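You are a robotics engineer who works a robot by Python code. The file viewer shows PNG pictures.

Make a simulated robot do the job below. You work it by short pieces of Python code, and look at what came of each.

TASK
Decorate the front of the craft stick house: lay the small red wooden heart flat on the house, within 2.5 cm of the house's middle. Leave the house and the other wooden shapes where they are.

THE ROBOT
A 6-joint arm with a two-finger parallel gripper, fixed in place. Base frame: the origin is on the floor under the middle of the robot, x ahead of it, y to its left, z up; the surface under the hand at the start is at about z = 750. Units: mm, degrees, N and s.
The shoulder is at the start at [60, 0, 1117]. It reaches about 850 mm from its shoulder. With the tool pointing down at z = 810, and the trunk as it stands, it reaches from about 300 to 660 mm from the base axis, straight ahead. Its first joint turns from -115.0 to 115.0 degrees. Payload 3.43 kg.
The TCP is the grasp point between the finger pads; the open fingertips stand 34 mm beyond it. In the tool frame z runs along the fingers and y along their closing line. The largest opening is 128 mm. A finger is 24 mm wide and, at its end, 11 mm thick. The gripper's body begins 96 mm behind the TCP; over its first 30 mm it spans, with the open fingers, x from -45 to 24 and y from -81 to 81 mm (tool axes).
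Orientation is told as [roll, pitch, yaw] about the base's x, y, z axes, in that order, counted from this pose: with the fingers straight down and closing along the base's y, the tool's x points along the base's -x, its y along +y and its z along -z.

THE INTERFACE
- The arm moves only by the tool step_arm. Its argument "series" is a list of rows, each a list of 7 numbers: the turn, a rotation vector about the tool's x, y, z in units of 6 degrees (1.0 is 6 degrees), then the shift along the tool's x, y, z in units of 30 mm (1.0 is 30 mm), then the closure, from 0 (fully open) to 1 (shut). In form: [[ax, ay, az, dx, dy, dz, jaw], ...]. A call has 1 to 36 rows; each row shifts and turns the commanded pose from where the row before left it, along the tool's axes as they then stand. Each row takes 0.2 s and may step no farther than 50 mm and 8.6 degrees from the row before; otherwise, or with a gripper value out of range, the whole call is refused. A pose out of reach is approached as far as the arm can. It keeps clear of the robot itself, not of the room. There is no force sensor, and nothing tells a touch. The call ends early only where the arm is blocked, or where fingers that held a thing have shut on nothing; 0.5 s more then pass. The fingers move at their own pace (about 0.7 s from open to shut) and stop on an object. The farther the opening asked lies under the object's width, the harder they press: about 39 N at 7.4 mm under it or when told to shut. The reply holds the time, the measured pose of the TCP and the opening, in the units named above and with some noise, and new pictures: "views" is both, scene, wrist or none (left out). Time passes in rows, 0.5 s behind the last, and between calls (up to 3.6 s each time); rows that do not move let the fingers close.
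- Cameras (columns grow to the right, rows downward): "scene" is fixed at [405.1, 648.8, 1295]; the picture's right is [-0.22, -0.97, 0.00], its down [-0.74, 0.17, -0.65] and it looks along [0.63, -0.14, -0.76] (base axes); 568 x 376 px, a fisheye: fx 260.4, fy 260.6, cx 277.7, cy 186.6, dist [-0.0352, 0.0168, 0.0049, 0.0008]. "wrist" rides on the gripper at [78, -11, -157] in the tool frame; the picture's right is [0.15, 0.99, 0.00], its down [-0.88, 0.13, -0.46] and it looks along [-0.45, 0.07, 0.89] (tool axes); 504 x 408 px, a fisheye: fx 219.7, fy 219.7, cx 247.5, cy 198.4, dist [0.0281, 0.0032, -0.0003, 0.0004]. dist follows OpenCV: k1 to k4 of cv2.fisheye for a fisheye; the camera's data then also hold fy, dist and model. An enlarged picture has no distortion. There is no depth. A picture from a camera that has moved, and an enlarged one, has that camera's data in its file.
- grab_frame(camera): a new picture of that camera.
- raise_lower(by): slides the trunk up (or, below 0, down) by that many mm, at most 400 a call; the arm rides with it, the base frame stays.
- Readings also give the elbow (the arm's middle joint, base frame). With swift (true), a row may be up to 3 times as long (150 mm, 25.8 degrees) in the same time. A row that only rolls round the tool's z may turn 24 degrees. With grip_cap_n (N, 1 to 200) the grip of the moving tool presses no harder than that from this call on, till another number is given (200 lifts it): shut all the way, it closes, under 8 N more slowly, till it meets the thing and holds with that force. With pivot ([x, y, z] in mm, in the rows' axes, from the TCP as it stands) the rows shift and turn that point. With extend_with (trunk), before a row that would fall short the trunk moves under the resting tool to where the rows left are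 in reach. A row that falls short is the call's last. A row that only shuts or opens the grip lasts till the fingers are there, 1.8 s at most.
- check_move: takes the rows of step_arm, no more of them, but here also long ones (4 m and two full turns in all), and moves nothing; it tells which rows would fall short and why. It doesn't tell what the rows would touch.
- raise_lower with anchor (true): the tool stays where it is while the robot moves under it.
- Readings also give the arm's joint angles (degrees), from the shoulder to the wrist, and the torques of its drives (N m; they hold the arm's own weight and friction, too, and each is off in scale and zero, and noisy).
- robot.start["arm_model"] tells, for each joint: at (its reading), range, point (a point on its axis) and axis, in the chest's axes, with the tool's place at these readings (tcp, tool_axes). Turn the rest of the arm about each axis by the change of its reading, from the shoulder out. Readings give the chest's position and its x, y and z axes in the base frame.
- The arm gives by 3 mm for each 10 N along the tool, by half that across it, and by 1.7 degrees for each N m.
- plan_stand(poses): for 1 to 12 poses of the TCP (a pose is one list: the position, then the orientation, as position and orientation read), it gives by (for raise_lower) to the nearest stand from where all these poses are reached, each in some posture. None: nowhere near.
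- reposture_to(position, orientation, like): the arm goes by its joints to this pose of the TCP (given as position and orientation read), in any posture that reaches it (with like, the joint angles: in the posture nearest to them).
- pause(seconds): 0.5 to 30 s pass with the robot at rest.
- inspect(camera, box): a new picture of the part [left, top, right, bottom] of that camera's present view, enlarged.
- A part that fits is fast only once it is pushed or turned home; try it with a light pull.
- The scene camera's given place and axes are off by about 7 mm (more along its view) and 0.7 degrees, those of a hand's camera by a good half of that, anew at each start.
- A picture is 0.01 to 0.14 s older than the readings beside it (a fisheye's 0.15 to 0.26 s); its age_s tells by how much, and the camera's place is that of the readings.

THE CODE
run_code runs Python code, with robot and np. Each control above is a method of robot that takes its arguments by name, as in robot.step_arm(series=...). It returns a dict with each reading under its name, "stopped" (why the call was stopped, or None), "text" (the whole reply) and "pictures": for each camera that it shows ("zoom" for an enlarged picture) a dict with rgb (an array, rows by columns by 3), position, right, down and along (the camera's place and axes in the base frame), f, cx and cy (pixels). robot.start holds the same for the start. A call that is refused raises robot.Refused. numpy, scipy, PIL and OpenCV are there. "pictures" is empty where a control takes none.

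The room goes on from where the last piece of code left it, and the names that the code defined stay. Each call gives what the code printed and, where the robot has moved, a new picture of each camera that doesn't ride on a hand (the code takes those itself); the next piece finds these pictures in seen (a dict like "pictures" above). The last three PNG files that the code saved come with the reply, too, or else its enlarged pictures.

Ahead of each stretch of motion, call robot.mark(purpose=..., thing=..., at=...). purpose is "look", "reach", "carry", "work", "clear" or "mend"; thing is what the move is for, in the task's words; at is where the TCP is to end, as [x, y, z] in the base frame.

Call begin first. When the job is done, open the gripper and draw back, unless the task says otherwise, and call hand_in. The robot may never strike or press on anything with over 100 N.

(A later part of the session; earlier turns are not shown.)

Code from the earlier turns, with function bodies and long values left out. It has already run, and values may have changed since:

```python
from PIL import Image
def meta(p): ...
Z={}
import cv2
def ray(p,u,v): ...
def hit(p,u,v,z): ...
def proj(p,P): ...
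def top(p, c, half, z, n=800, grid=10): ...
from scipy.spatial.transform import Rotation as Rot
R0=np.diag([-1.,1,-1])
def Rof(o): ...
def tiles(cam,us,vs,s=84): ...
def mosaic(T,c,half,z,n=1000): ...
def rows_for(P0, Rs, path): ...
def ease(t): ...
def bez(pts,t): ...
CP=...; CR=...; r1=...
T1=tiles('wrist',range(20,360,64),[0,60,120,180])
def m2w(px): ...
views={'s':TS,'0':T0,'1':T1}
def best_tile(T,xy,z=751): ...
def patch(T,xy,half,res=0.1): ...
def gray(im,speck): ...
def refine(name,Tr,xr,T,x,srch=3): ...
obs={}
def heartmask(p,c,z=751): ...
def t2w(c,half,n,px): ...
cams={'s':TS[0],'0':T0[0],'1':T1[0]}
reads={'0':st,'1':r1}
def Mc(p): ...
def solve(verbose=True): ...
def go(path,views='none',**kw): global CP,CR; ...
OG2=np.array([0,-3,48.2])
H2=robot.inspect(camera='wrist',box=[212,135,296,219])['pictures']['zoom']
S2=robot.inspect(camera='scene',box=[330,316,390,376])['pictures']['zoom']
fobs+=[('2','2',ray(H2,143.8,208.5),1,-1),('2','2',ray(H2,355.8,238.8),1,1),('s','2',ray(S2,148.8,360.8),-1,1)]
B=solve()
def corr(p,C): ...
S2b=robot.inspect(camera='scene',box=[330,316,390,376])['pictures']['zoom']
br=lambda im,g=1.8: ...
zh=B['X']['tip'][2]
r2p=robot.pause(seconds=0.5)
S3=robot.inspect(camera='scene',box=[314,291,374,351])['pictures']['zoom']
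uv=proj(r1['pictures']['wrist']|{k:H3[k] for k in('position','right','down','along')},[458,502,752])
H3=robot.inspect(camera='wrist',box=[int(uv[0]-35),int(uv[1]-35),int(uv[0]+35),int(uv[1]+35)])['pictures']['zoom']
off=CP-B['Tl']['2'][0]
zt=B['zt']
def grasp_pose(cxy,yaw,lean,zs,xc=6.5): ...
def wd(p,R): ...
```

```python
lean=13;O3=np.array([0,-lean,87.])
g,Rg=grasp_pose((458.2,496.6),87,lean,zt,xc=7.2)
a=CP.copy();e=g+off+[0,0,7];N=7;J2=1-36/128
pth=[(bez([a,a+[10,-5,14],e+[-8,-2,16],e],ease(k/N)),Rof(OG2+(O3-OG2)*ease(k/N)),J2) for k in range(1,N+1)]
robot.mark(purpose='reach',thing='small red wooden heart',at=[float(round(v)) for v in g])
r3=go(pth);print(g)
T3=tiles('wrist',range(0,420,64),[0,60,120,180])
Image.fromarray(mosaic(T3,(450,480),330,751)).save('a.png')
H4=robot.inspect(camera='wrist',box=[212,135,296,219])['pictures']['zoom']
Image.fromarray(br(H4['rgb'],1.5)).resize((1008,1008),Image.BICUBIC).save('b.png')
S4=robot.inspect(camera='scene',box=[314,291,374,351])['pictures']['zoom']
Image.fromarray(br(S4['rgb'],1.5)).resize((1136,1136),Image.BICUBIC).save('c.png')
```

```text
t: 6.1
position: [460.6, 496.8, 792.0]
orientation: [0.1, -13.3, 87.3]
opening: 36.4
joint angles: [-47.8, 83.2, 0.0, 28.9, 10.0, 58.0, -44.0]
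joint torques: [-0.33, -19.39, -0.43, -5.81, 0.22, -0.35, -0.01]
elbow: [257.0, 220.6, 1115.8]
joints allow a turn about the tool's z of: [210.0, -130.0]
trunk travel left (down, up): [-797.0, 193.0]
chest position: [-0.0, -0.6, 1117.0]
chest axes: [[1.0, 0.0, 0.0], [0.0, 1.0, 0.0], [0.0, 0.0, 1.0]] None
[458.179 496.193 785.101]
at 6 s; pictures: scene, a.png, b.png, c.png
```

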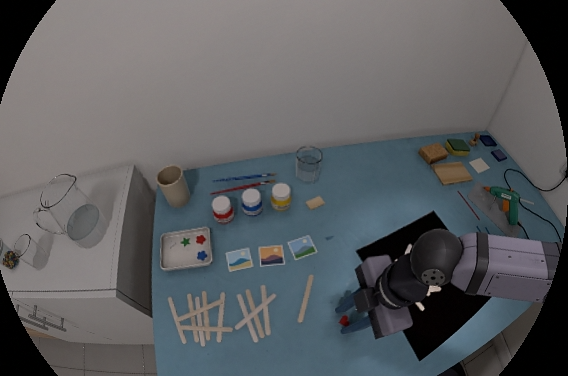

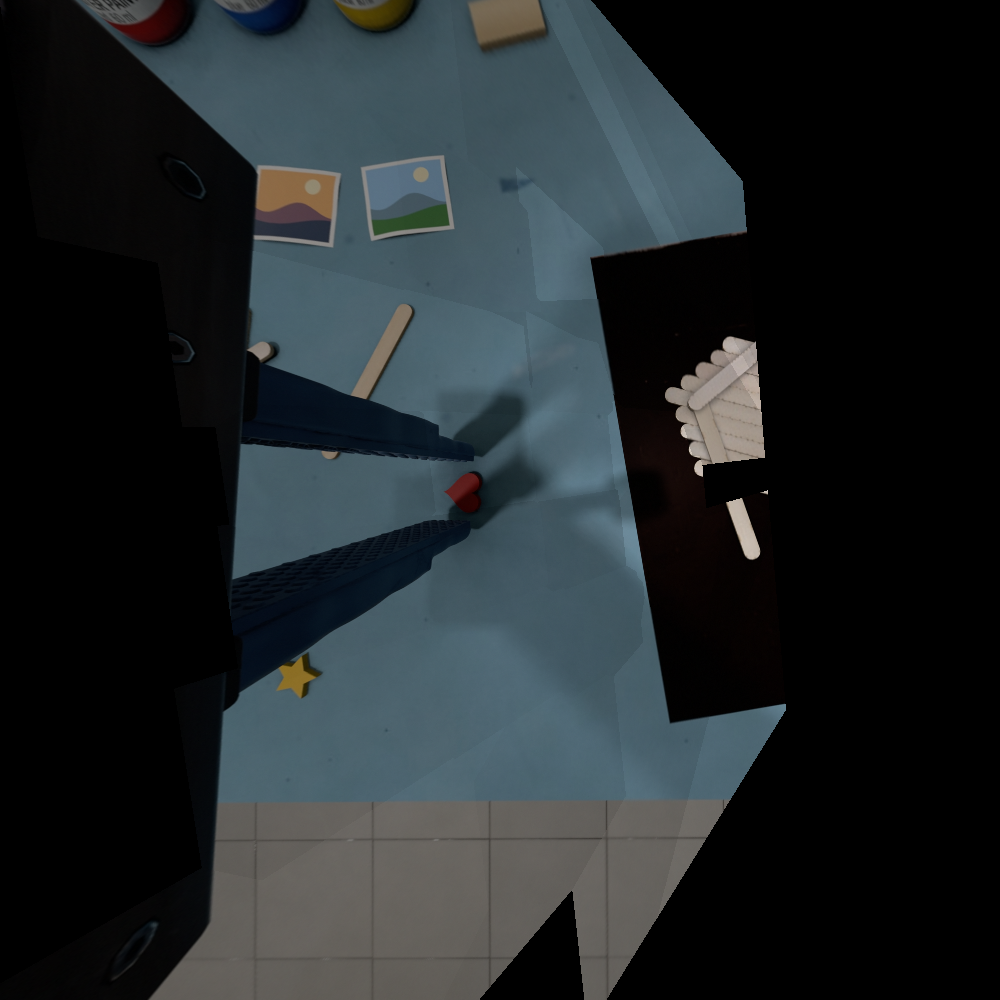

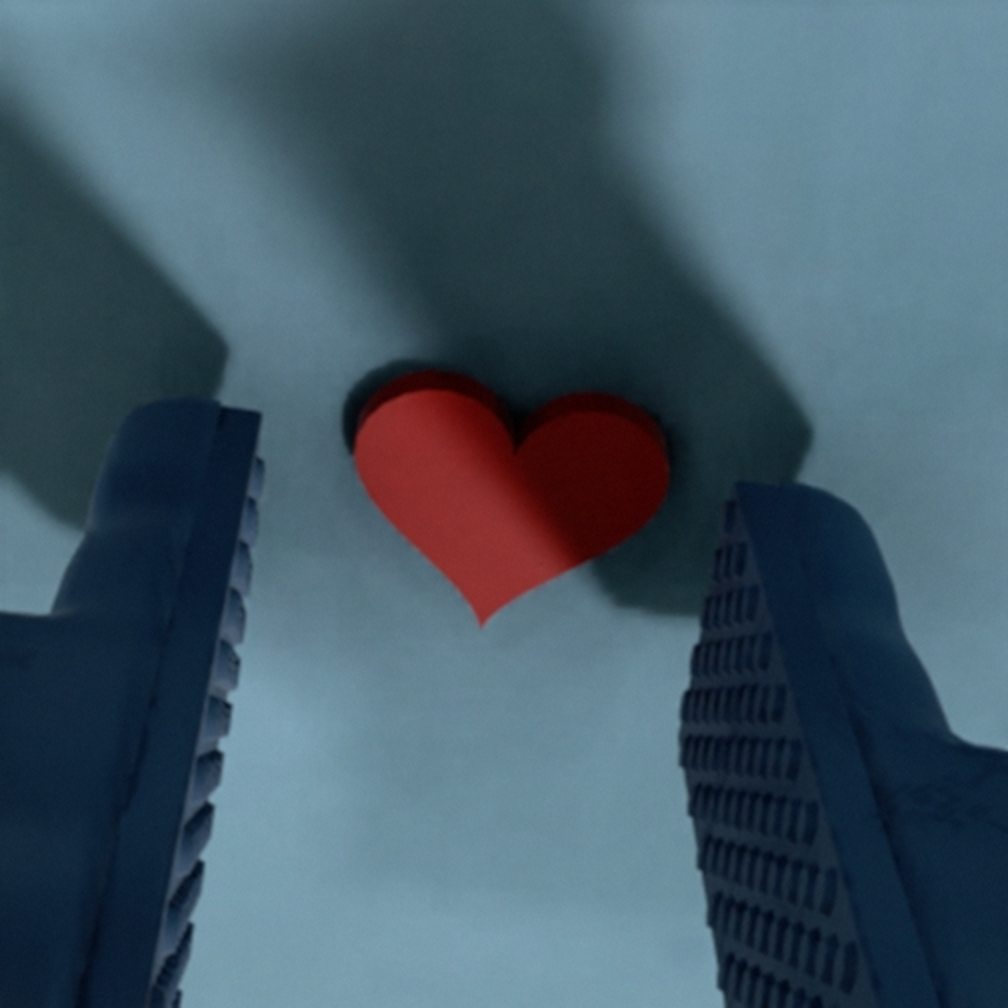

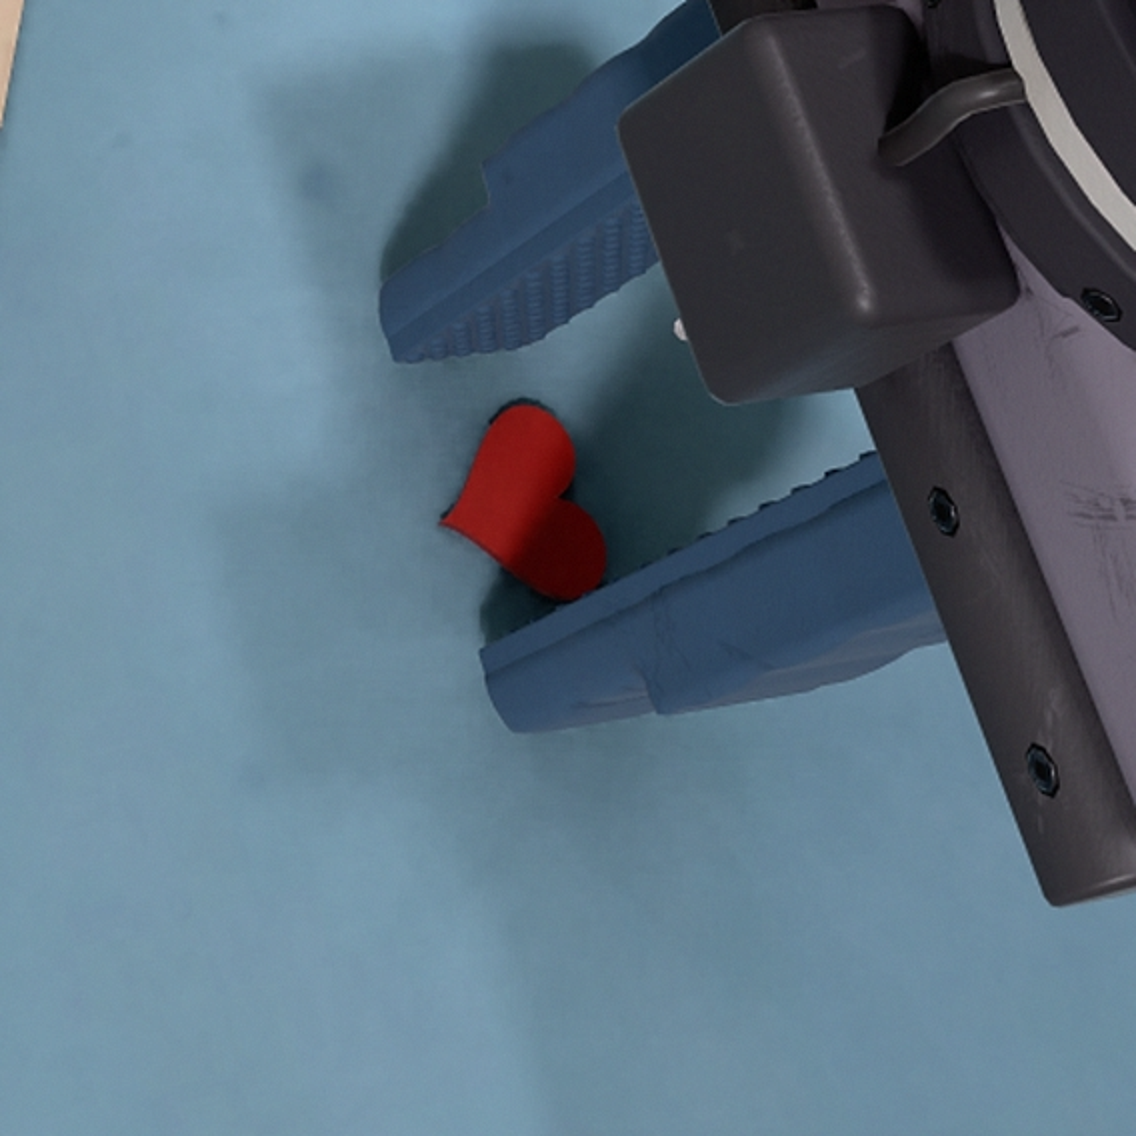

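```python
views['3']=T3;cams['3']=T3[0];reads['3']=r3
f3={'fA':(670,722),'fB':(591,258),'sa':(600,417),'sb':(386,730),'sd':(573,98),'sg':(288,780),'star':(298,676),'h4':(672,395)}
for n,px in f3.items():
    x=refine(n,T1,obs[n,'1'][:2],T3,m2w(px));obs[n,'3']=np.array([*x,751.])
fobs+=[('3','3',ray(H4,130.3,206),1,-1),('3','3',ray(H4,368.3,240.5),1,1),('s','3',ray(S4,239.3,324.8),-1,1),('s','3',ray(S4,197,180.3),-1,-1)]
obs['tip2','3']=hit(H4,240.8,314.5,751);obs['notch2','3']=hit(H4,257.3,228.5,751)
for v,p,pts in(('s',S3,((148,385),(513,403))),('2',H3,((154,375),(513,394)))):
    for n,px in zip(('tip2','notch2'),pts):
        X=t2w((458,501),20,800,px);X[2]=zh
        obs[n,v]=hit(p,*proj(corr(p,B['C'][v]),X),751)
B2=B;B=solve()
P,R=B['Tl']['3'];zt=B['zt']
print(Rot.from_matrix(R@R0).as_euler('xyz',degrees=True))
for sy in(-1,1):print('low corner',P+R@[11.6,sy*18.2,B['x'][12+24+2]])
tip,no=B['X']['tip2'],B['X']['notch2'];ax=(tip-no)/np.linalg.norm(tip-no);cc=no+1.5*ax;print(cc,np.degrees(np.arctan2(ax[1],ax[0])))
print('now contact pt',P+R@[7.2,0,33])
```

```text
h5 s [-0.043  0.28  -0.112]
tip2 2 [ 0.235 -0.269  0.085]
f 0 [-0.222  0.075 -0.053]
f 0 [-0.301 -0.186 -0.101]
f 0 [-0.018 -0.203 -0.01 ]
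f 0 [ 0.133  0.169 -0.044]
f 1 [0.282 0.169 0.046]
f 1 [-0.006 -0.098 -0.01 ]
f s [ 0.01   0.162 -0.142]
f 2 [ 0.09  -0.009  0.004]
f 2 [-0.1   -0.092  0.001]
f s [-0.243  0.119 -0.026]
f 3 [0.15  0.089 0.022]
f 3 [-0.077 -0.079  0.001]
f s [ 0.131 -0.249  0.122]
f s [-0.133  0.046  0.008]
cost 23.847870261740983
scene [-9.441  5.057  0.613  0.289 -0.029  0.194]
wrist [ 2.672 -1.651  1.33   0.581 -0.178  0.144] [0.393 0.328 0.715 0.07  0.096 0.11 ]
pose [-0.061 -0.706  0.169  0.01  -0.095  0.001  0.507 -0.079 -0.341  0.049
  0.004 -0.038  0.036  0.202  0.641 -0.021  0.002  0.106 -0.371  0.283
 -0.295 -0.067 -0.03  -0.173]
fing,table [  0.649  11.57   34.073 749.378] [0.116 0.123 0.497 0.74 ]
fA [307.096 367.779 749.401] [0.409 0.515 0.844]
fB [612.868 417.625 749.711] [0.84  0.6   0.845]
h1 [418.568 314.264 753.179] [0.574 0.612 0.98 ]
h2 [445.384 244.111 750.89 ] [0.723 0.765 0.993]
h3 [527.145 224.629 751.049] [0.917 0.829 0.98 ]
h4 [520.848 364.854 751.403] [0.654 0.523 0.86 ]
h5 [445.518 282.881 752.631] [0.687 0.717 1.003]
h6 [580.87 271.07 753.22] [0.97  0.841 0.967]
h7 [472.664 346.287 751.316] [0.614 0.536 0.91 ]
notch [376.38  509.623 752.427] [0.321 0.315 0.789]
notch2 [458.466 495.558 753.078] [0.391 0.347 0.732]
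sa [508.189 413.041 749.377] [0.515 0.434 0.74 ]
sb [303.824 553.131 749.38 ] [0.376 0.404 0.74 ]
sd [721.981 429.618 749.379] [1.056 0.777 0.741]
se [437.471 669.169 749.373] [0.53  0.627 0.741]
sg [272.273 617.252 749.383] [0.499 0.536 0.741]
star [340.803 608.348 752.046] [0.414 0.501 0.782]
tip [376.441 527.587 752.407] [0.331 0.326 0.781]
tip2 [459.413 513.598 752.614] [0.409 0.378 0.794]
0 [287.82  355.711 948.822]
1 [375.199 509.262 832.421]
2 [378.1   512.861 793.573]
3 [460.064 496.417 791.438]
[  0.096 -13.252  87.083]
low corner [478.007 492.025 755.583]
low corner [441.653 493.863 755.643]
[458.545 497.056 753.04 ] 86.99768431849387
now contact pt [460.037 496.975 757.666]
at 6 s; pictures: none, as the robot has not moved
```

```python
a=CP.copy()
robot.mark(purpose='reach',thing='small red wooden heart',at=[459,497,785])
e=a+[-1.5,0.1,-6.4]
r4=go([(a+[-1.3,0.1,-3.8],CR,J2),(e,CR,J2),(e,CR,J2),(e,CR,1.0)],grip_cap_n=9)
def look(sbox=[314,291,374,351]):
    H=robot.inspect(camera='wrist',box=[212,135,296,219])['pictures']['zoom']
    Image.fromarray(br(H['rgb'],1.3)).resize((1008,1008),Image.BICUBIC).save('b.png')
    S=robot.inspect(camera='scene',box=sbox)['pictures']['zoom']
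    Image.fromarray(br(S['rgb'],1.3)).resize((1136,1136),Image.BICUBIC).save('c.png')
    return H,S
H5,S5=look()
```

```text
t: 7.9
position: [458.1, 495.9, 786.4]
orientation: [0.2, -12.9, 87.1]
opening: 25.2
joint angles: [-48.1, 83.8, 0.0, 28.7, 9.7, 57.8, -43.5]
joint torques: [-0.24, -18.92, -0.39, -6.08, 0.16, -0.21, -0.05]
elbow: [259.6, 222.0, 1114.6]
joints allow a turn about the tool's z of: [210.0, -130.0]
trunk travel left (down, up): [-797.0, 193.0]
chest position: [-0.0, -0.6, 1117.0]
chest axes: [[1.0, 0.0, 0.0], [0.0, 1.0, 0.0], [0.0, 0.0, 1.0]] None
at 8 s; pictures: scene, b.png, c.png
```

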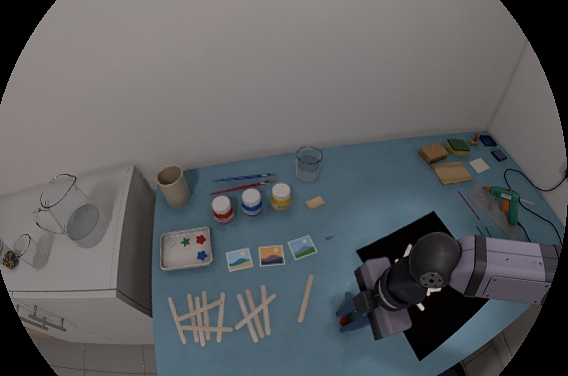

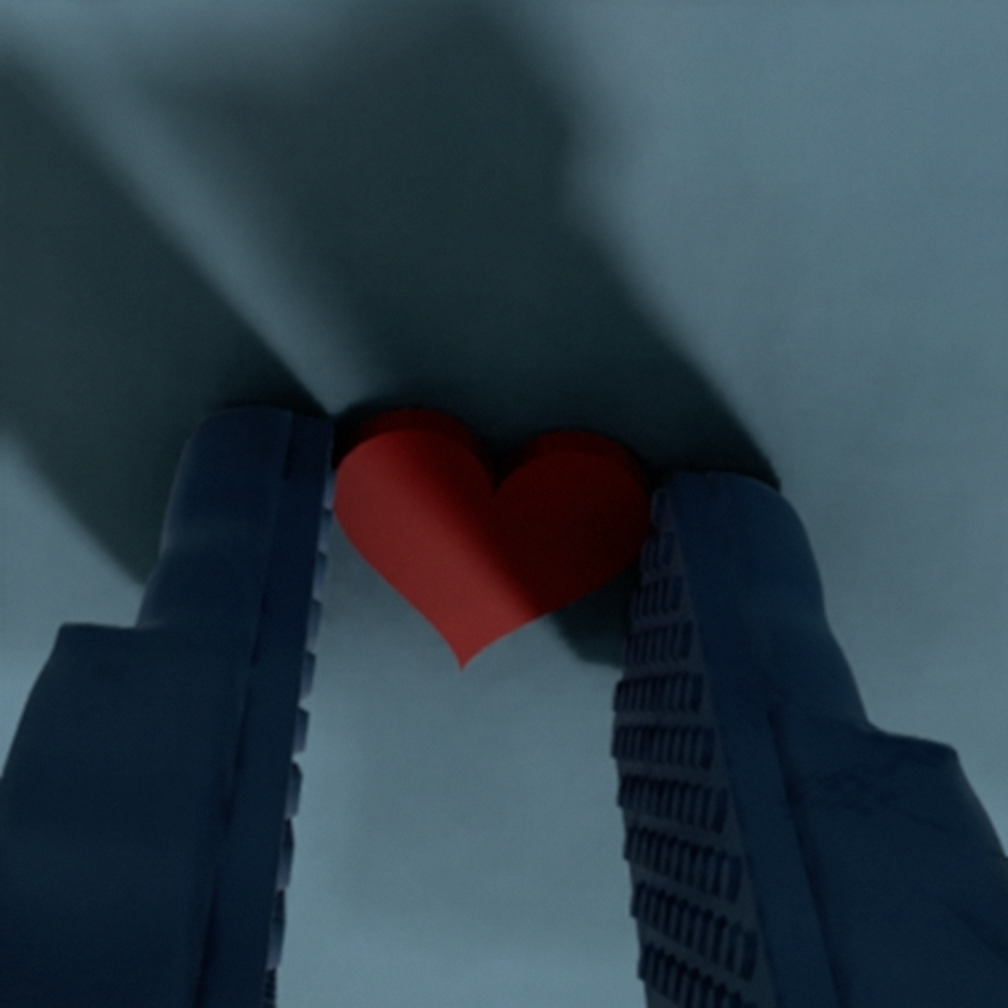

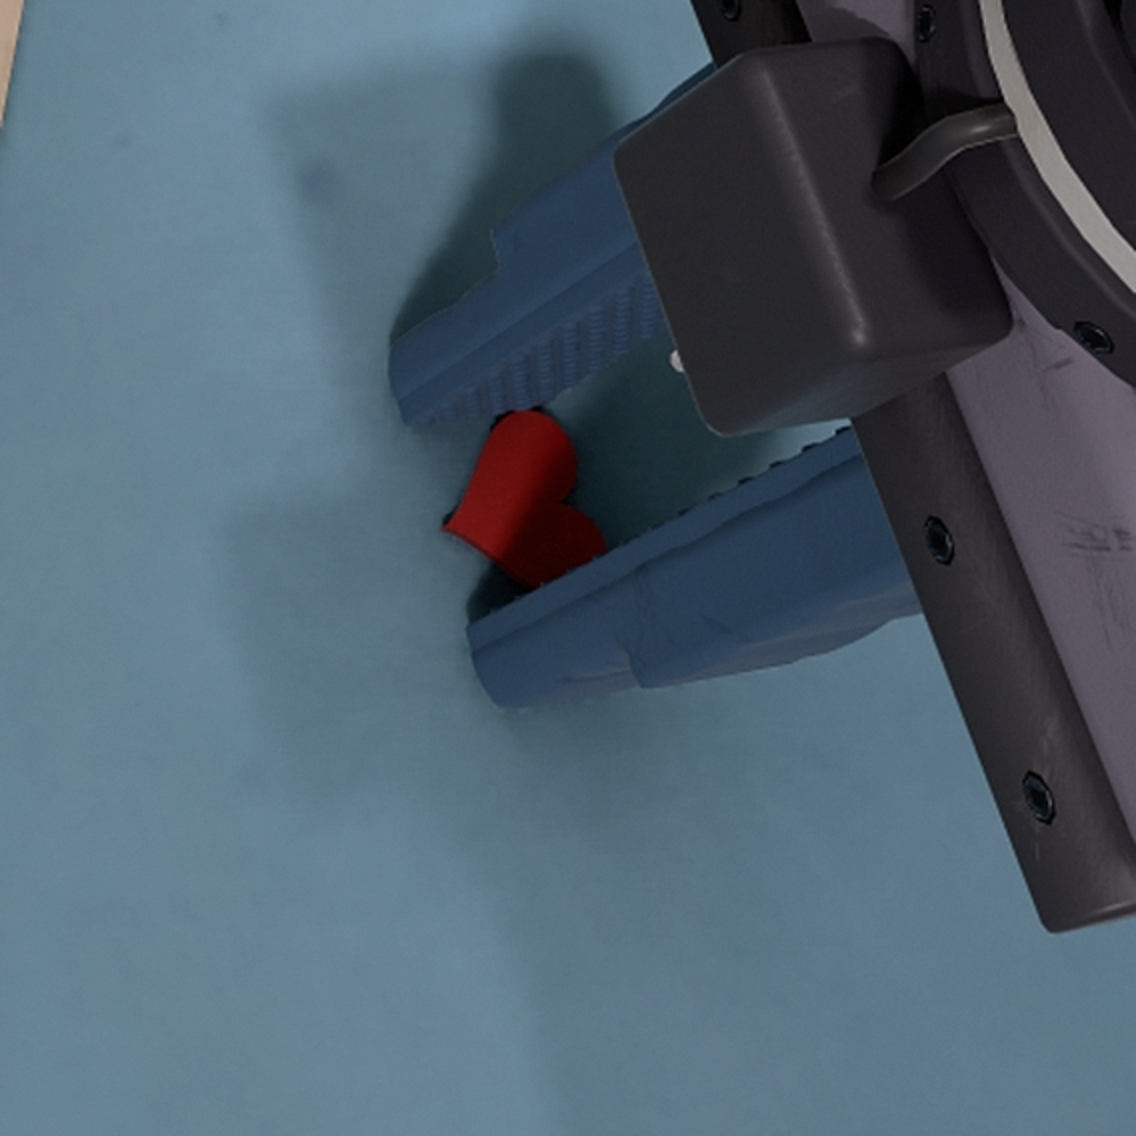

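```python
hs=corr(Z['house'],B['C']['s'])
im=top(hs,(503,300),100,752,n=800,grid=0)
m=((im[...,0]>120)&(im[...,0].astype(int)>=im[...,2].astype(int)-6)).astype(np.uint8)
nl,lab,stt,cen=cv2.connectedComponentsWithStats(cv2.morphologyEx(m,cv2.MORPH_CLOSE,np.ones((7,7))))
k=1+stt[1:,4].argmax();ii,jj=np.nonzero(lab==k);XY=np.stack([603-ii*.25,400-jj*.25],1)
u=(B['X']['h4']-(B['X']['h2']+B['X']['h3'])/2)[:2];u/=np.linalg.norm(u);vv=np.array([u[1],-u[0]])
bb=u*((XY@u).max()+(XY@u).min())/2+vv*((XY@vv).max()+(XY@vv).min())/2
print(XY.mean(0),bb,np.degrees(np.arctan2(u[1],u[0])))
HM=(XY.mean(0)+bb)/2
yawp=76
# lobes' contact line lies 4 mm behind the heart's middle
pl,Rp=grasp_pose(HM-3*u,yawp,13,zt+2.3,xc=7.2)
gB=B['Tl']['3'][0]+[-1.5,.1,-6.4];off=CP-gB;print(gB,off,pl)
im=top(hs,(503,300),100,752,n=800,grid=20)
px=lambda X:(int((400-X[1])*4),int((603-X[0])*4))
for sy in(-1,1):
    cv2.polylines(im,[np.array([px(pl+Rp@[x,sy*y,34]) for x,y in((12,12.6),(12,30),(-12,30),(-12,12.6))])],True,(0,0,255),2)
cv2.circle(im,px(HM),50,(255,0,0),2);Image.fromarray(im).save('a.png')
a=CP.copy();e=pl+off+[0,0,9];N=12;O4=np.array([0,-13,yawp])
ss=lambda t:0.75*(3*t*t-2*t**3)+.25*t
pth=[(bez([a,a+[0,-3,45],(a+e)/2+[0,0,35],e+[0,0,35],e],ss(k/N)),Rof(O3+(O4-O3)*ss(k/N)),1.0) for k in range(1,N+1)]
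print(np.array([p for p,_,_ in pth]));print(robot.check_move(series=rows_for(CP,CR,pth))['text'])
```

```text
[503.153 297.781] [502.658 300.172] 75.1557272664263
[458.564 496.517 785.038] [-0.332  0.695  1.215] [502.038 295.681 787.461]
[[458.393 496.084 792.295]
 [459.385 491.028 801.166]
 [461.939 478.899 810.31 ]
 [466.432 458.076 817.863]
 [472.682 429.389 822.877]
 [479.969 396.044 825.09 ]
 [487.257 362.703 824.55 ]
 [493.506 334.071 821.41 ]
 [498.    313.442 816.008]
 [500.553 301.692 809.156]
 [501.545 297.121 802.359]
 [501.706 296.376 797.677]]
every row is in reach
at 8 s; pictures: scene, a.png
```

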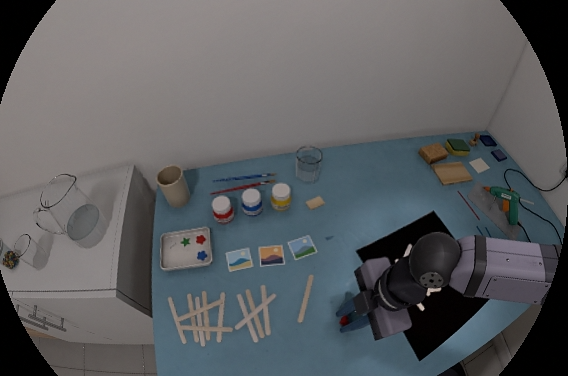

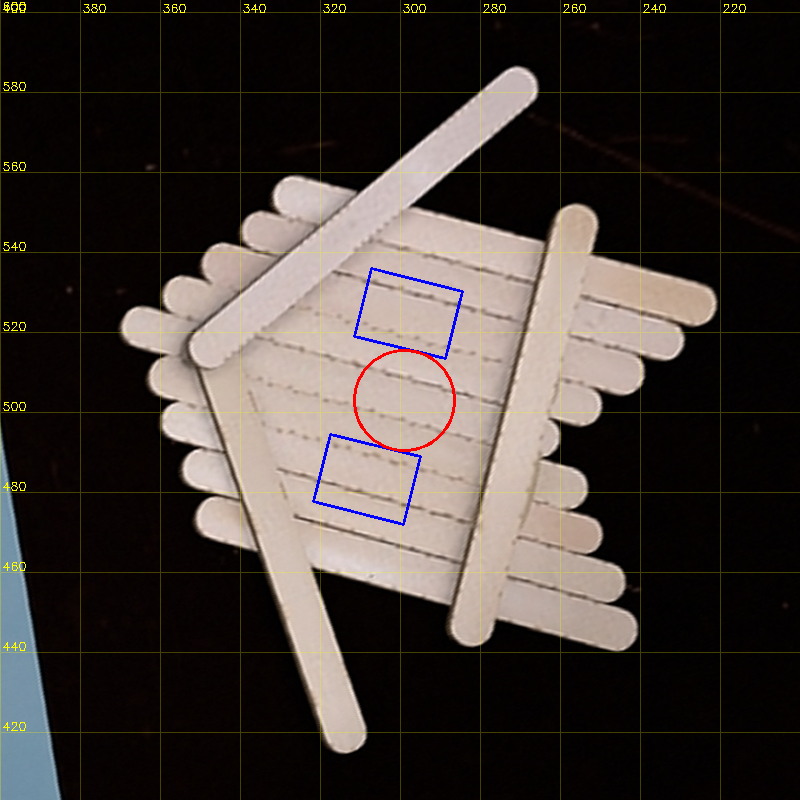

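```python
robot.mark(purpose='carry',thing='small red wooden heart',at=[502,296,788])
r5=go(pth)
H6,S6=look([380,245,440,305])
T4=tiles('wrist',range(64,420,64),[60,120,180])
Image.fromarray(mosaic(T4,(450,480),330,751)).save('a.png')
```

```text
t: 10.7
position: [501.2, 295.4, 794.7]
orientation: [-0.1, -13.0, 75.9]
opening: 25.2
joint angles: [-29.4, 57.1, 0.0, 82.7, 17.9, 32.3, -61.0]
joint torques: [-0.56, -15.97, -0.45, -4.35, 0.12, -0.27, -0.08]
elbow: [291.5, 131.7, 1250.7]
joints allow a turn about the tool's z of: [230.0, -110.0]
trunk travel left (down, up): [-797.0, 193.0]
chest position: [-0.0, -0.6, 1117.0]
chest axes: [[1.0, 0.0, 0.0], [0.0, 1.0, 0.0], [0.0, 0.0, 1.0]] None
at 11 s; pictures: scene, b.png, c.png, a.png
```

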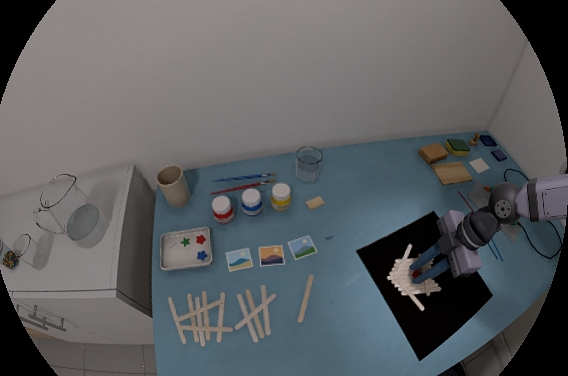

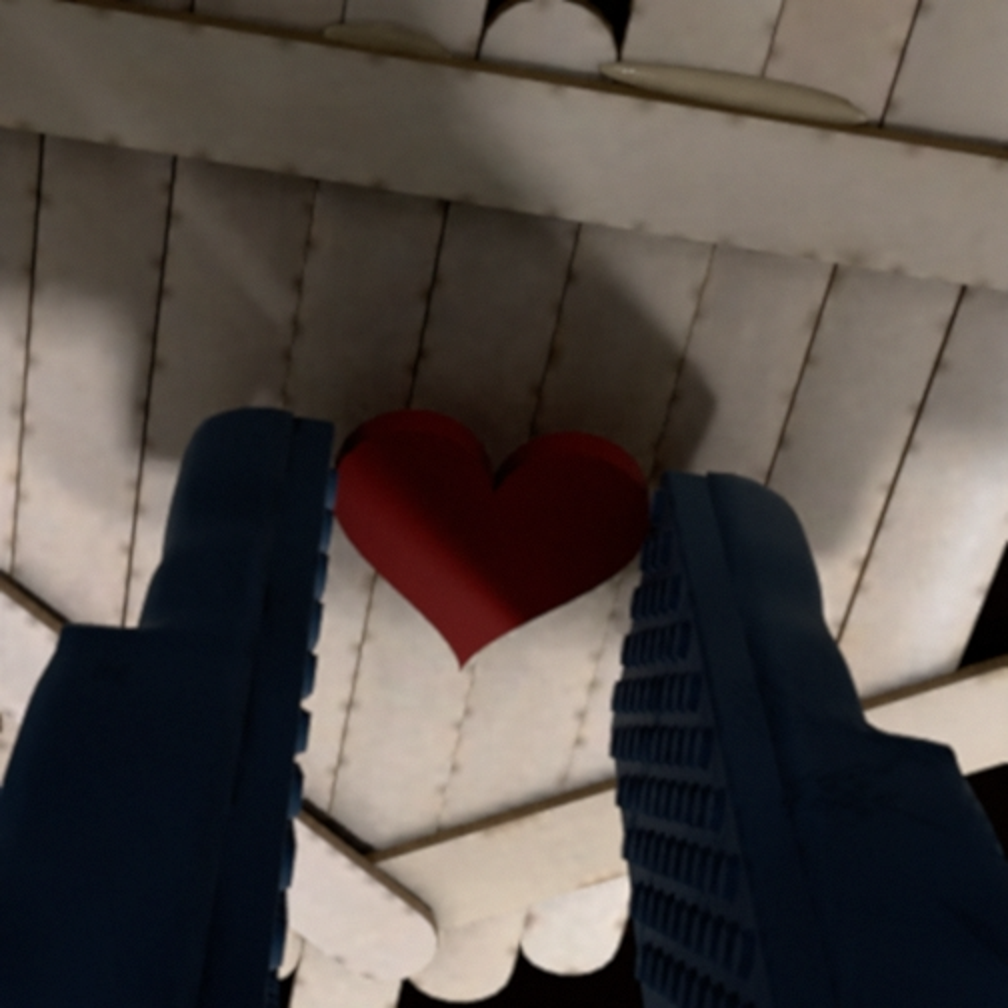

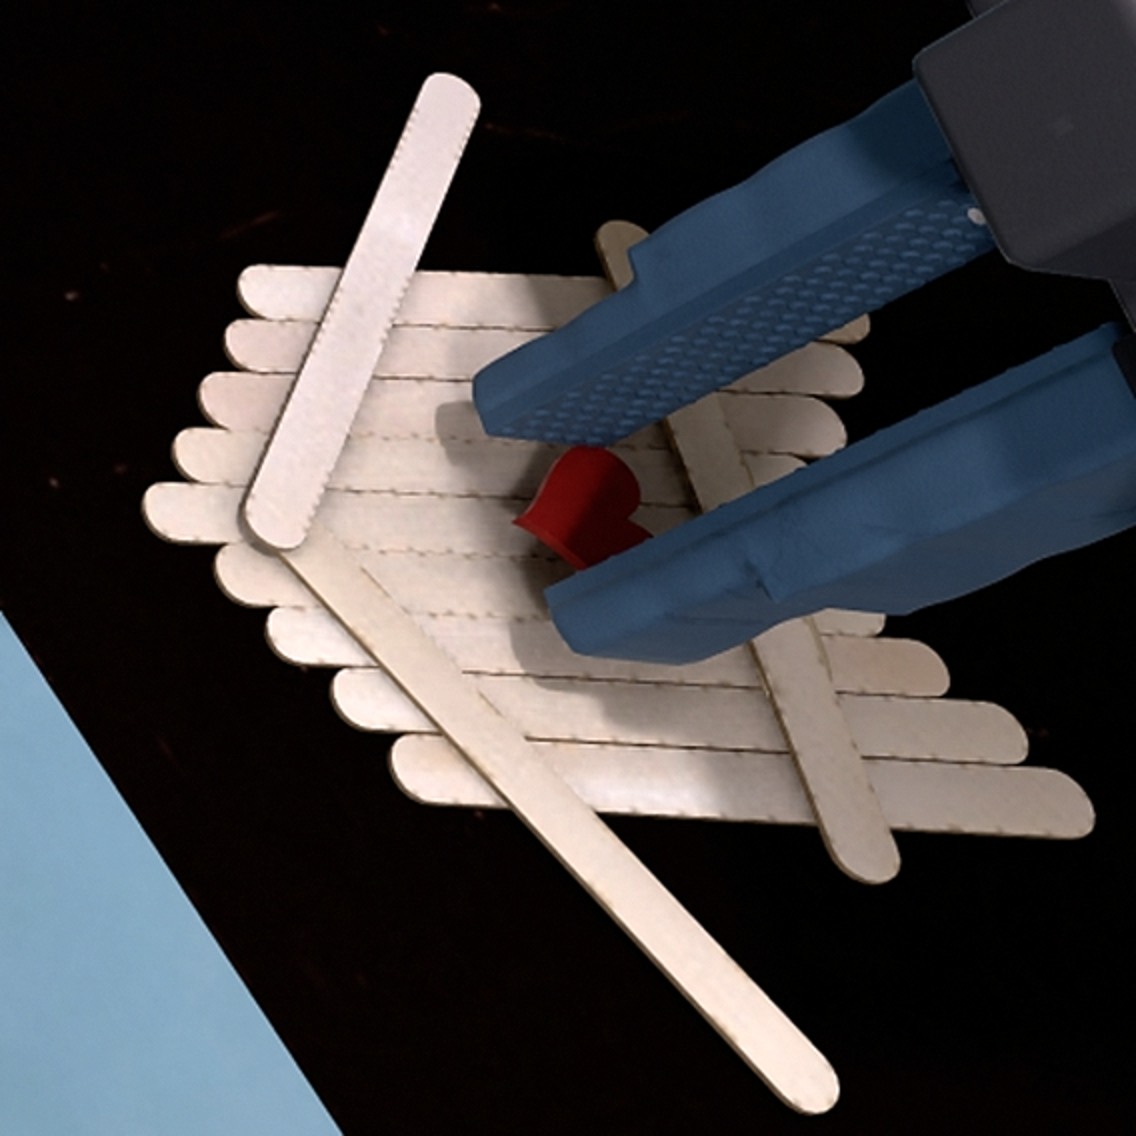

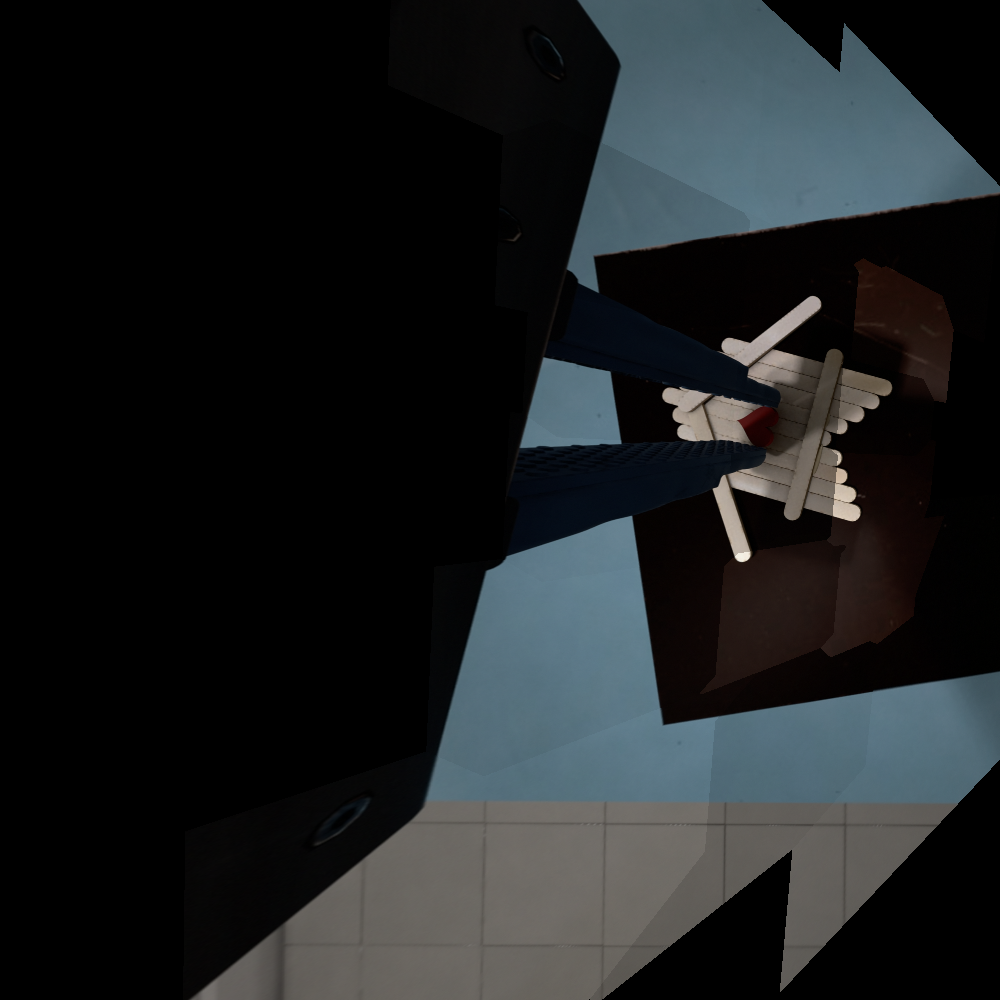

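```python
views['4']=T4;cams['4']=T4[0];reads['4']=r5
f4={'fA':(664,724),'fB':(594,256),'sa':(600,415),'h1':(742,554),'h2':(853,513),'h3':(885,387),'h4':(669,395),'h5':(792,512),'h6':(814,303)}
for n,px_ in f4.items():
    x=refine(n,T1,obs[n,'1'][:2],T4,m2w(px_));obs[n,'4']=np.array([*x,751.])
fobs+=[('4','4',ray(H6,166.3,211),1,-1),('4','4',ray(H6,332.3,236),1,1),('s','4',ray(S6,272,294.5),-1,1),('s','4',ray(S6,243.5,217),-1,-1)]
obs['tip3','4']=hit(H6,230.8,333.5,751);obs['tip3','s']=hit(S6,259.5,259,751)
obs['notch3','4']=hit(H6,247.5,245,751);obs['notch3','s']=hit(S6,312.5,259,751)
B3=B;B=solve()
P,R=B['Tl']['4']
for sy in(-1,1):print('low corner',P+R@[11.6,sy*12.6,B['x'][12+30+2]])
```

```text
h5 s [-0.028  0.351 -0.159]
tip2 2 [ 0.234 -0.259  0.084]
f 0 [-0.197  0.077 -0.045]
f 0 [-0.284 -0.113 -0.091]
f 0 [-0.095 -0.198  0.017]
f 0 [ 0.027  0.238 -0.013]
f 1 [0.255 0.172 0.044]
f 1 [-0.016 -0.086 -0.007]
f s [ 0.01   0.131 -0.116]
f 2 [ 0.055 -0.007  0.002]
f 2 [-0.102 -0.08   0.003]
f s [-0.222  0.079  0.001]
f 3 [0.118 0.091 0.02 ]
f 3 [-0.082 -0.067  0.003]
f s [ 0.134 -0.268  0.133]
f s [-0.12   0.017  0.021]
f 4 [0.03  0.1   0.015]
f 4 [ 0.113 -0.124 -0.025]
f s [ 0.012  0.208 -0.095]
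f s [ 0.066  0.026 -0.049]
cost 33.12561009296843
scene [-8.939  5.419  1.454  0.289 -0.006  0.156]
wrist [ 2.587 -1.775  1.432  0.572 -0.146  0.118] [0.365 0.292 0.683 0.066 0.097 0.092]
pose [-0.192 -1.025  0.497  0.018 -0.127 -0.029  0.516 -0.132 -0.182  0.041
 -0.019 -0.09   0.054  0.128  0.734 -0.027 -0.017  0.054 -0.097  0.013
 -0.233 -0.078 -0.022 -0.224 -0.086  0.712 -0.454 -0.027  0.022  0.502]
fing,table [  0.692  11.625  34.099 748.932] [0.091 0.113 0.501 0.653]
fA [307.009 367.512 749.073] [0.37 0.43 0.73]
fB [613.547 417.334 749.244] [0.543 0.502 0.71 ]
h1 [418.691 313.903 752.891] [0.348 0.497 0.725]
h2 [445.461 243.703 750.728] [0.422 0.621 0.755]
h3 [527.44  224.019 750.71 ] [0.5   0.693 0.76 ]
h4 [521.273 364.509 750.975] [0.378 0.459 0.698]
h5 [445.542 282.664 752.644] [0.388 0.557 0.736]
h6 [581.719 270.154 752.46 ] [0.538 0.673 0.741]
h7 [472.897 345.954 750.996] [0.425 0.491 0.82 ]
notch [376.526 509.643 751.962] [0.29  0.292 0.745]
notch2 [458.78  495.509 752.642] [0.286 0.296 0.669]
notch3 [500.455 294.119 762.265] [0.372 0.552 0.694]
sa [508.609 412.802 748.93 ] [0.312 0.374 0.652]
sb [303.856 553.241 748.935] [0.369 0.383 0.654]
sd [722.796 429.31  748.934] [0.755 0.62  0.655]
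se [437.851 669.532 748.925] [0.476 0.52  0.654]
sg [272.274 617.487 748.936] [0.468 0.513 0.654]
star [340.929 608.555 751.589] [0.387 0.471 0.707]
tip [376.598 527.648 751.925] [0.305 0.302 0.737]
tip2 [459.743 513.587 752.166] [0.318 0.326 0.735]
tip3 [504.64  311.806 761.908] [0.357 0.525 0.683]
0 [287.848 355.347 948.75 ]
1 [375.365 509.31  832.19 ]
2 [378.273 512.89  793.275]
3 [460.396 496.392 791.147]
4 [500.691 295.203 795.66 ]
low corner [512.098 288.779 759.818]
low corner [487.607 294.718 759.819]
at 11 s; pictures: none, as the robot has not moved
```

```python
a=CP.copy();e=a+[1.4,-0.3,-7.9]
robot.mark(purpose='carry',thing='small red wooden heart',at=[502,295,788])
r6=go([(a+[1.2,-.3,-5],CR,1.0),(e,CR,1.0)])
robot.mark(purpose='clear',thing='small red wooden heart',at=[490,260,898])
J3=1-35/128
r7=go([(e,CR,J3),(e+[0,-1,8],CR,J3),(e+[-1,-5,26],CR,J3),(e+[-4,-13,54],CR,.45),(e+[-8,-23,81],CR,.2),(e+[-11,-31,101],CR,0),(e+[-12,-35,110],CR,0)])
S7=robot.inspect(camera='scene',box=[380,245,440,305])['pictures']['zoom']
Image.fromarray(S7['rgb']).resize((1136,1136),Image.BICUBIC).save('c.png')
Image.fromarray(np.hstack([top(corr(p,B['C']['s']),(503,299),100,751.5,n=700,grid=20) for p in (Z['house'],S7)])).save('a.png')
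im=top(corr(S7,B['C']['s']),(503,299),50,753.5,n=500,grid=0).astype(int)
ii,jj=np.nonzero((im[...,0]>2*im[...,1])&(im[...,0]>70));c=np.array([553-ii.mean()*.2,349-jj.mean()*.2]);print(c,HM,np.linalg.norm(c-HM))
w=robot.grab_frame(camera='wrist')['pictures']['wrist'];uv=proj(w,[503,299,753])
H7=robot.inspect(camera='wrist',box=[int(uv[0]-35),int(uv[1]-35),int(uv[0]+45),int(uv[1]+45)])['pictures']['zoom']
Image.fromarray(H7['rgb']).resize((1008,1008),Image.BICUBIC).save('b.png')
```

```text
t: 11.5
position: [501.1, 296.0, 790.2]
orientation: [-0.1, -13.0, 75.9]
opening: 25.2
joint angles: [-29.4, 58.1, 0.0, 82.3, 18.1, 31.9, -61.2]
joint torques: [-0.48, -16.13, -0.33, -4.27, 0.21, -0.29, -0.08]
elbow: [296.0, 133.3, 1243.7]
joints allow a turn about the tool's z of: [230.0, -110.0]
trunk travel left (down, up): [-797.0, 193.0]
chest position: [-0.0, -0.6, 1117.0]
chest axes: [[1.0, 0.0, 0.0], [0.0, 1.0, 0.0], [0.0, 0.0, 1.0]] None
t: 13.5
position: [489.0, 262.6, 899.0]
orientation: [0.0, -12.9, 76.0]
opening: 127.8
joint angles: [-26.4, 39.9, 0.0, 92.4, 15.5, 40.2, -60.8]
joint torques: [-0.47, -14.91, -0.46, -4.67, 0.12, -0.12, -0.05]
elbow: [255.8, 94.4, 1325.3]
joints allow a turn about the tool's z of: [230.0, -110.0]
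trunk travel left (down, up): [-797.0, 193.0]
chest position: [-0.0, -0.6, 1117.0]
chest axes: [[1.0, 0.0, 0.0], [0.0, 1.0, 0.0], [0.0, 0.0, 1.0]] None
[501.31  299.169] [502.906 298.977] 1.6076299690846205
at 14 s; pictures: scene, c.png, a.png, b.png
```

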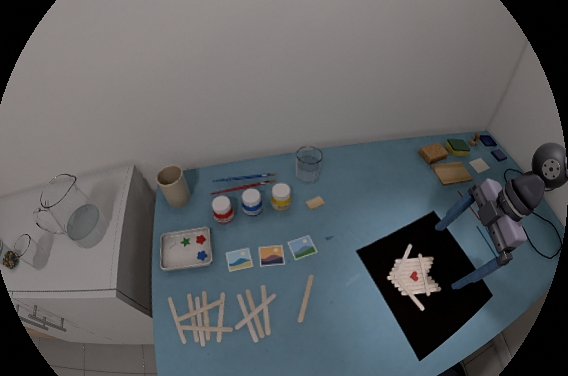

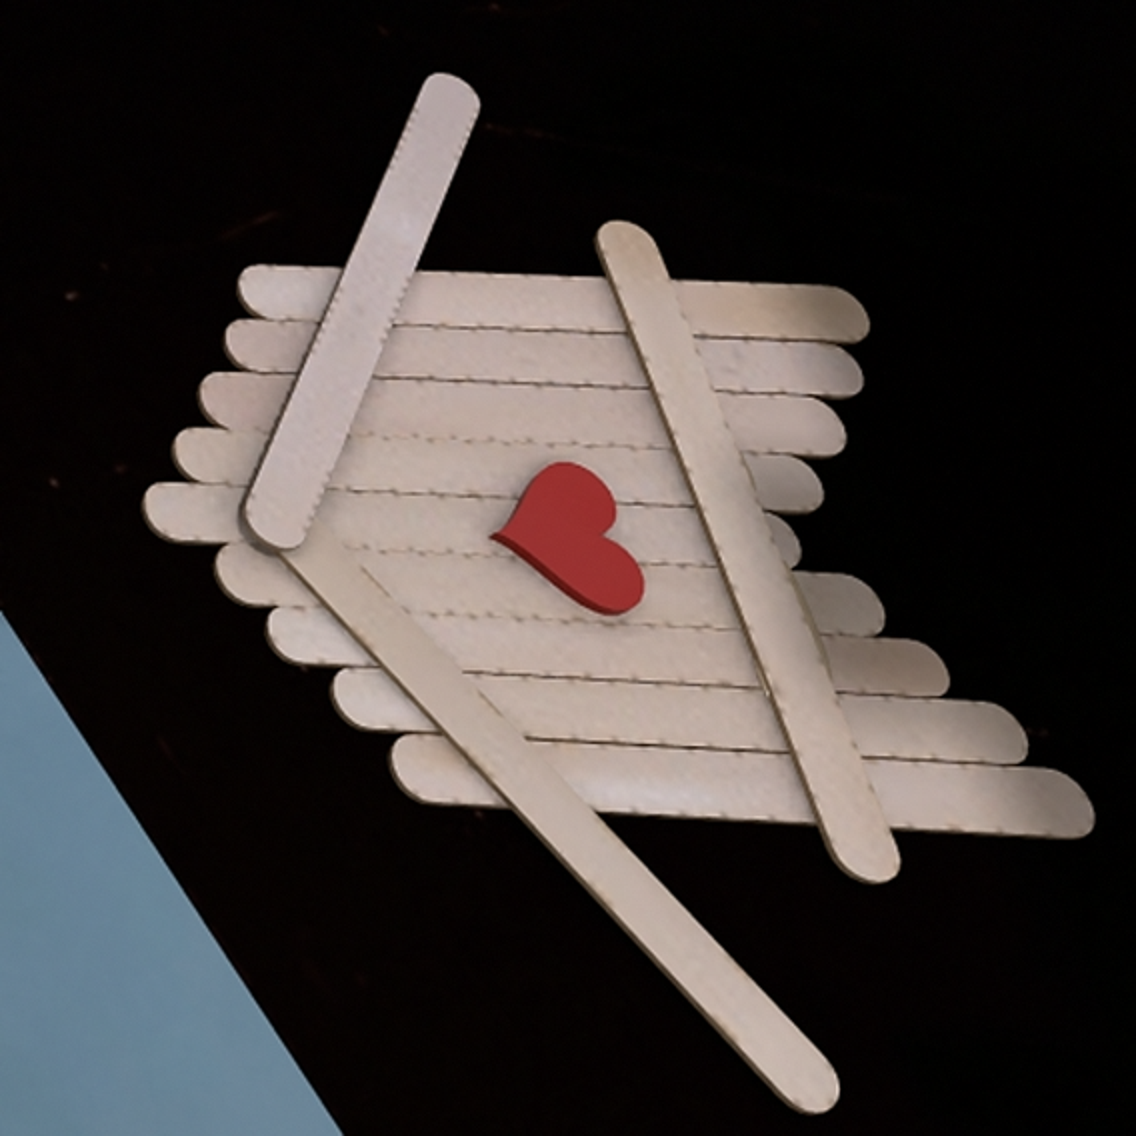

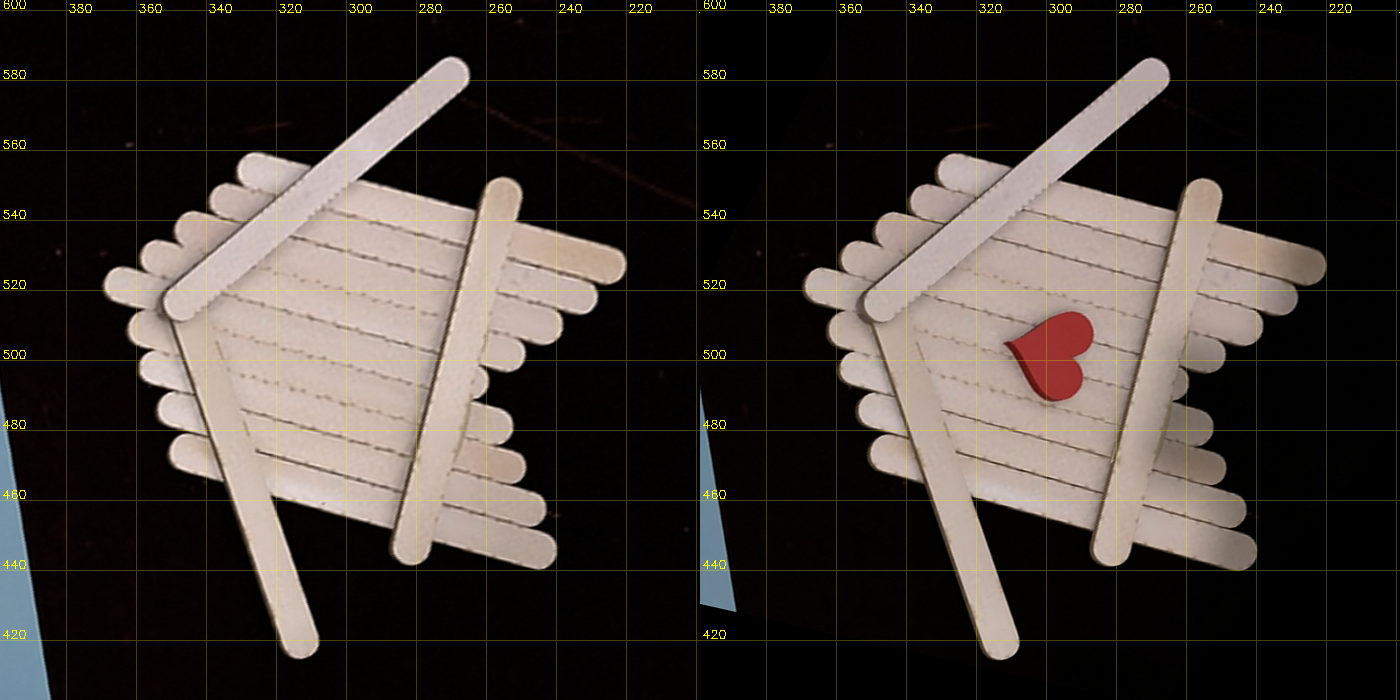

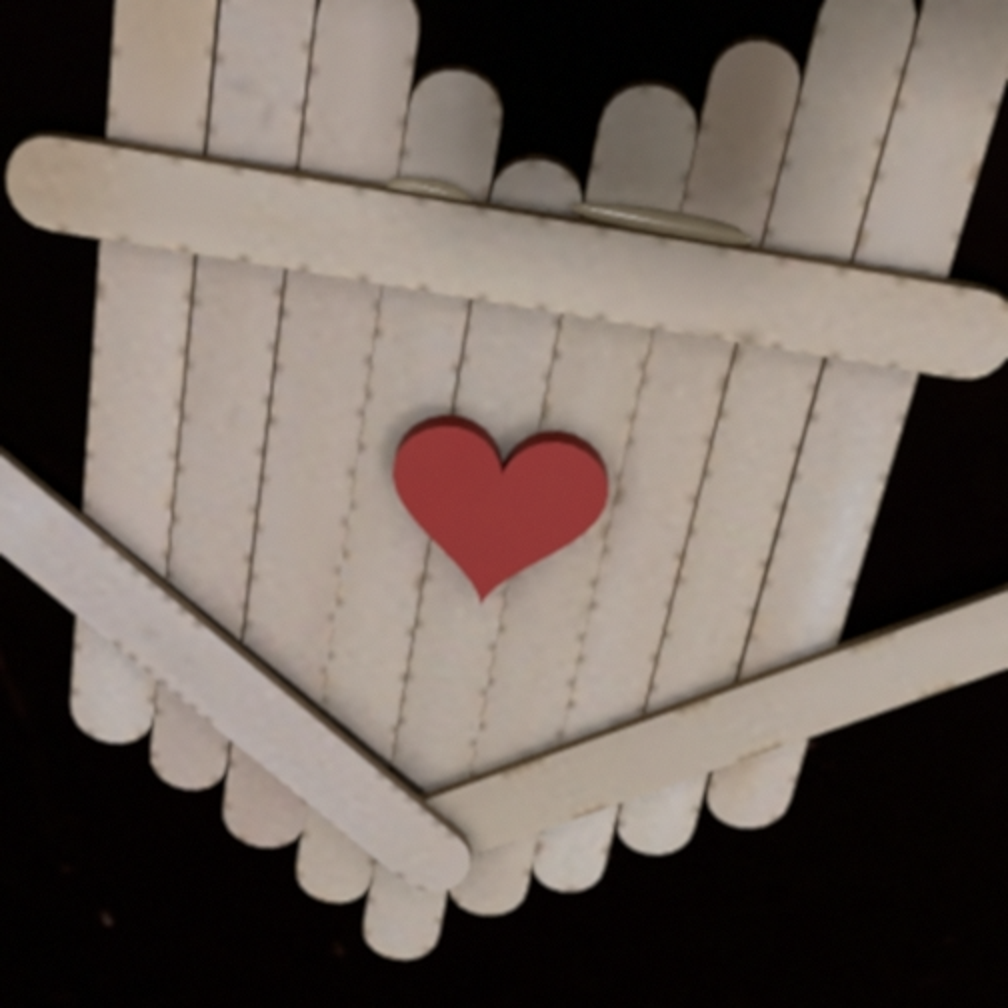

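Request:
hand_in()

```text
Handed in.
```

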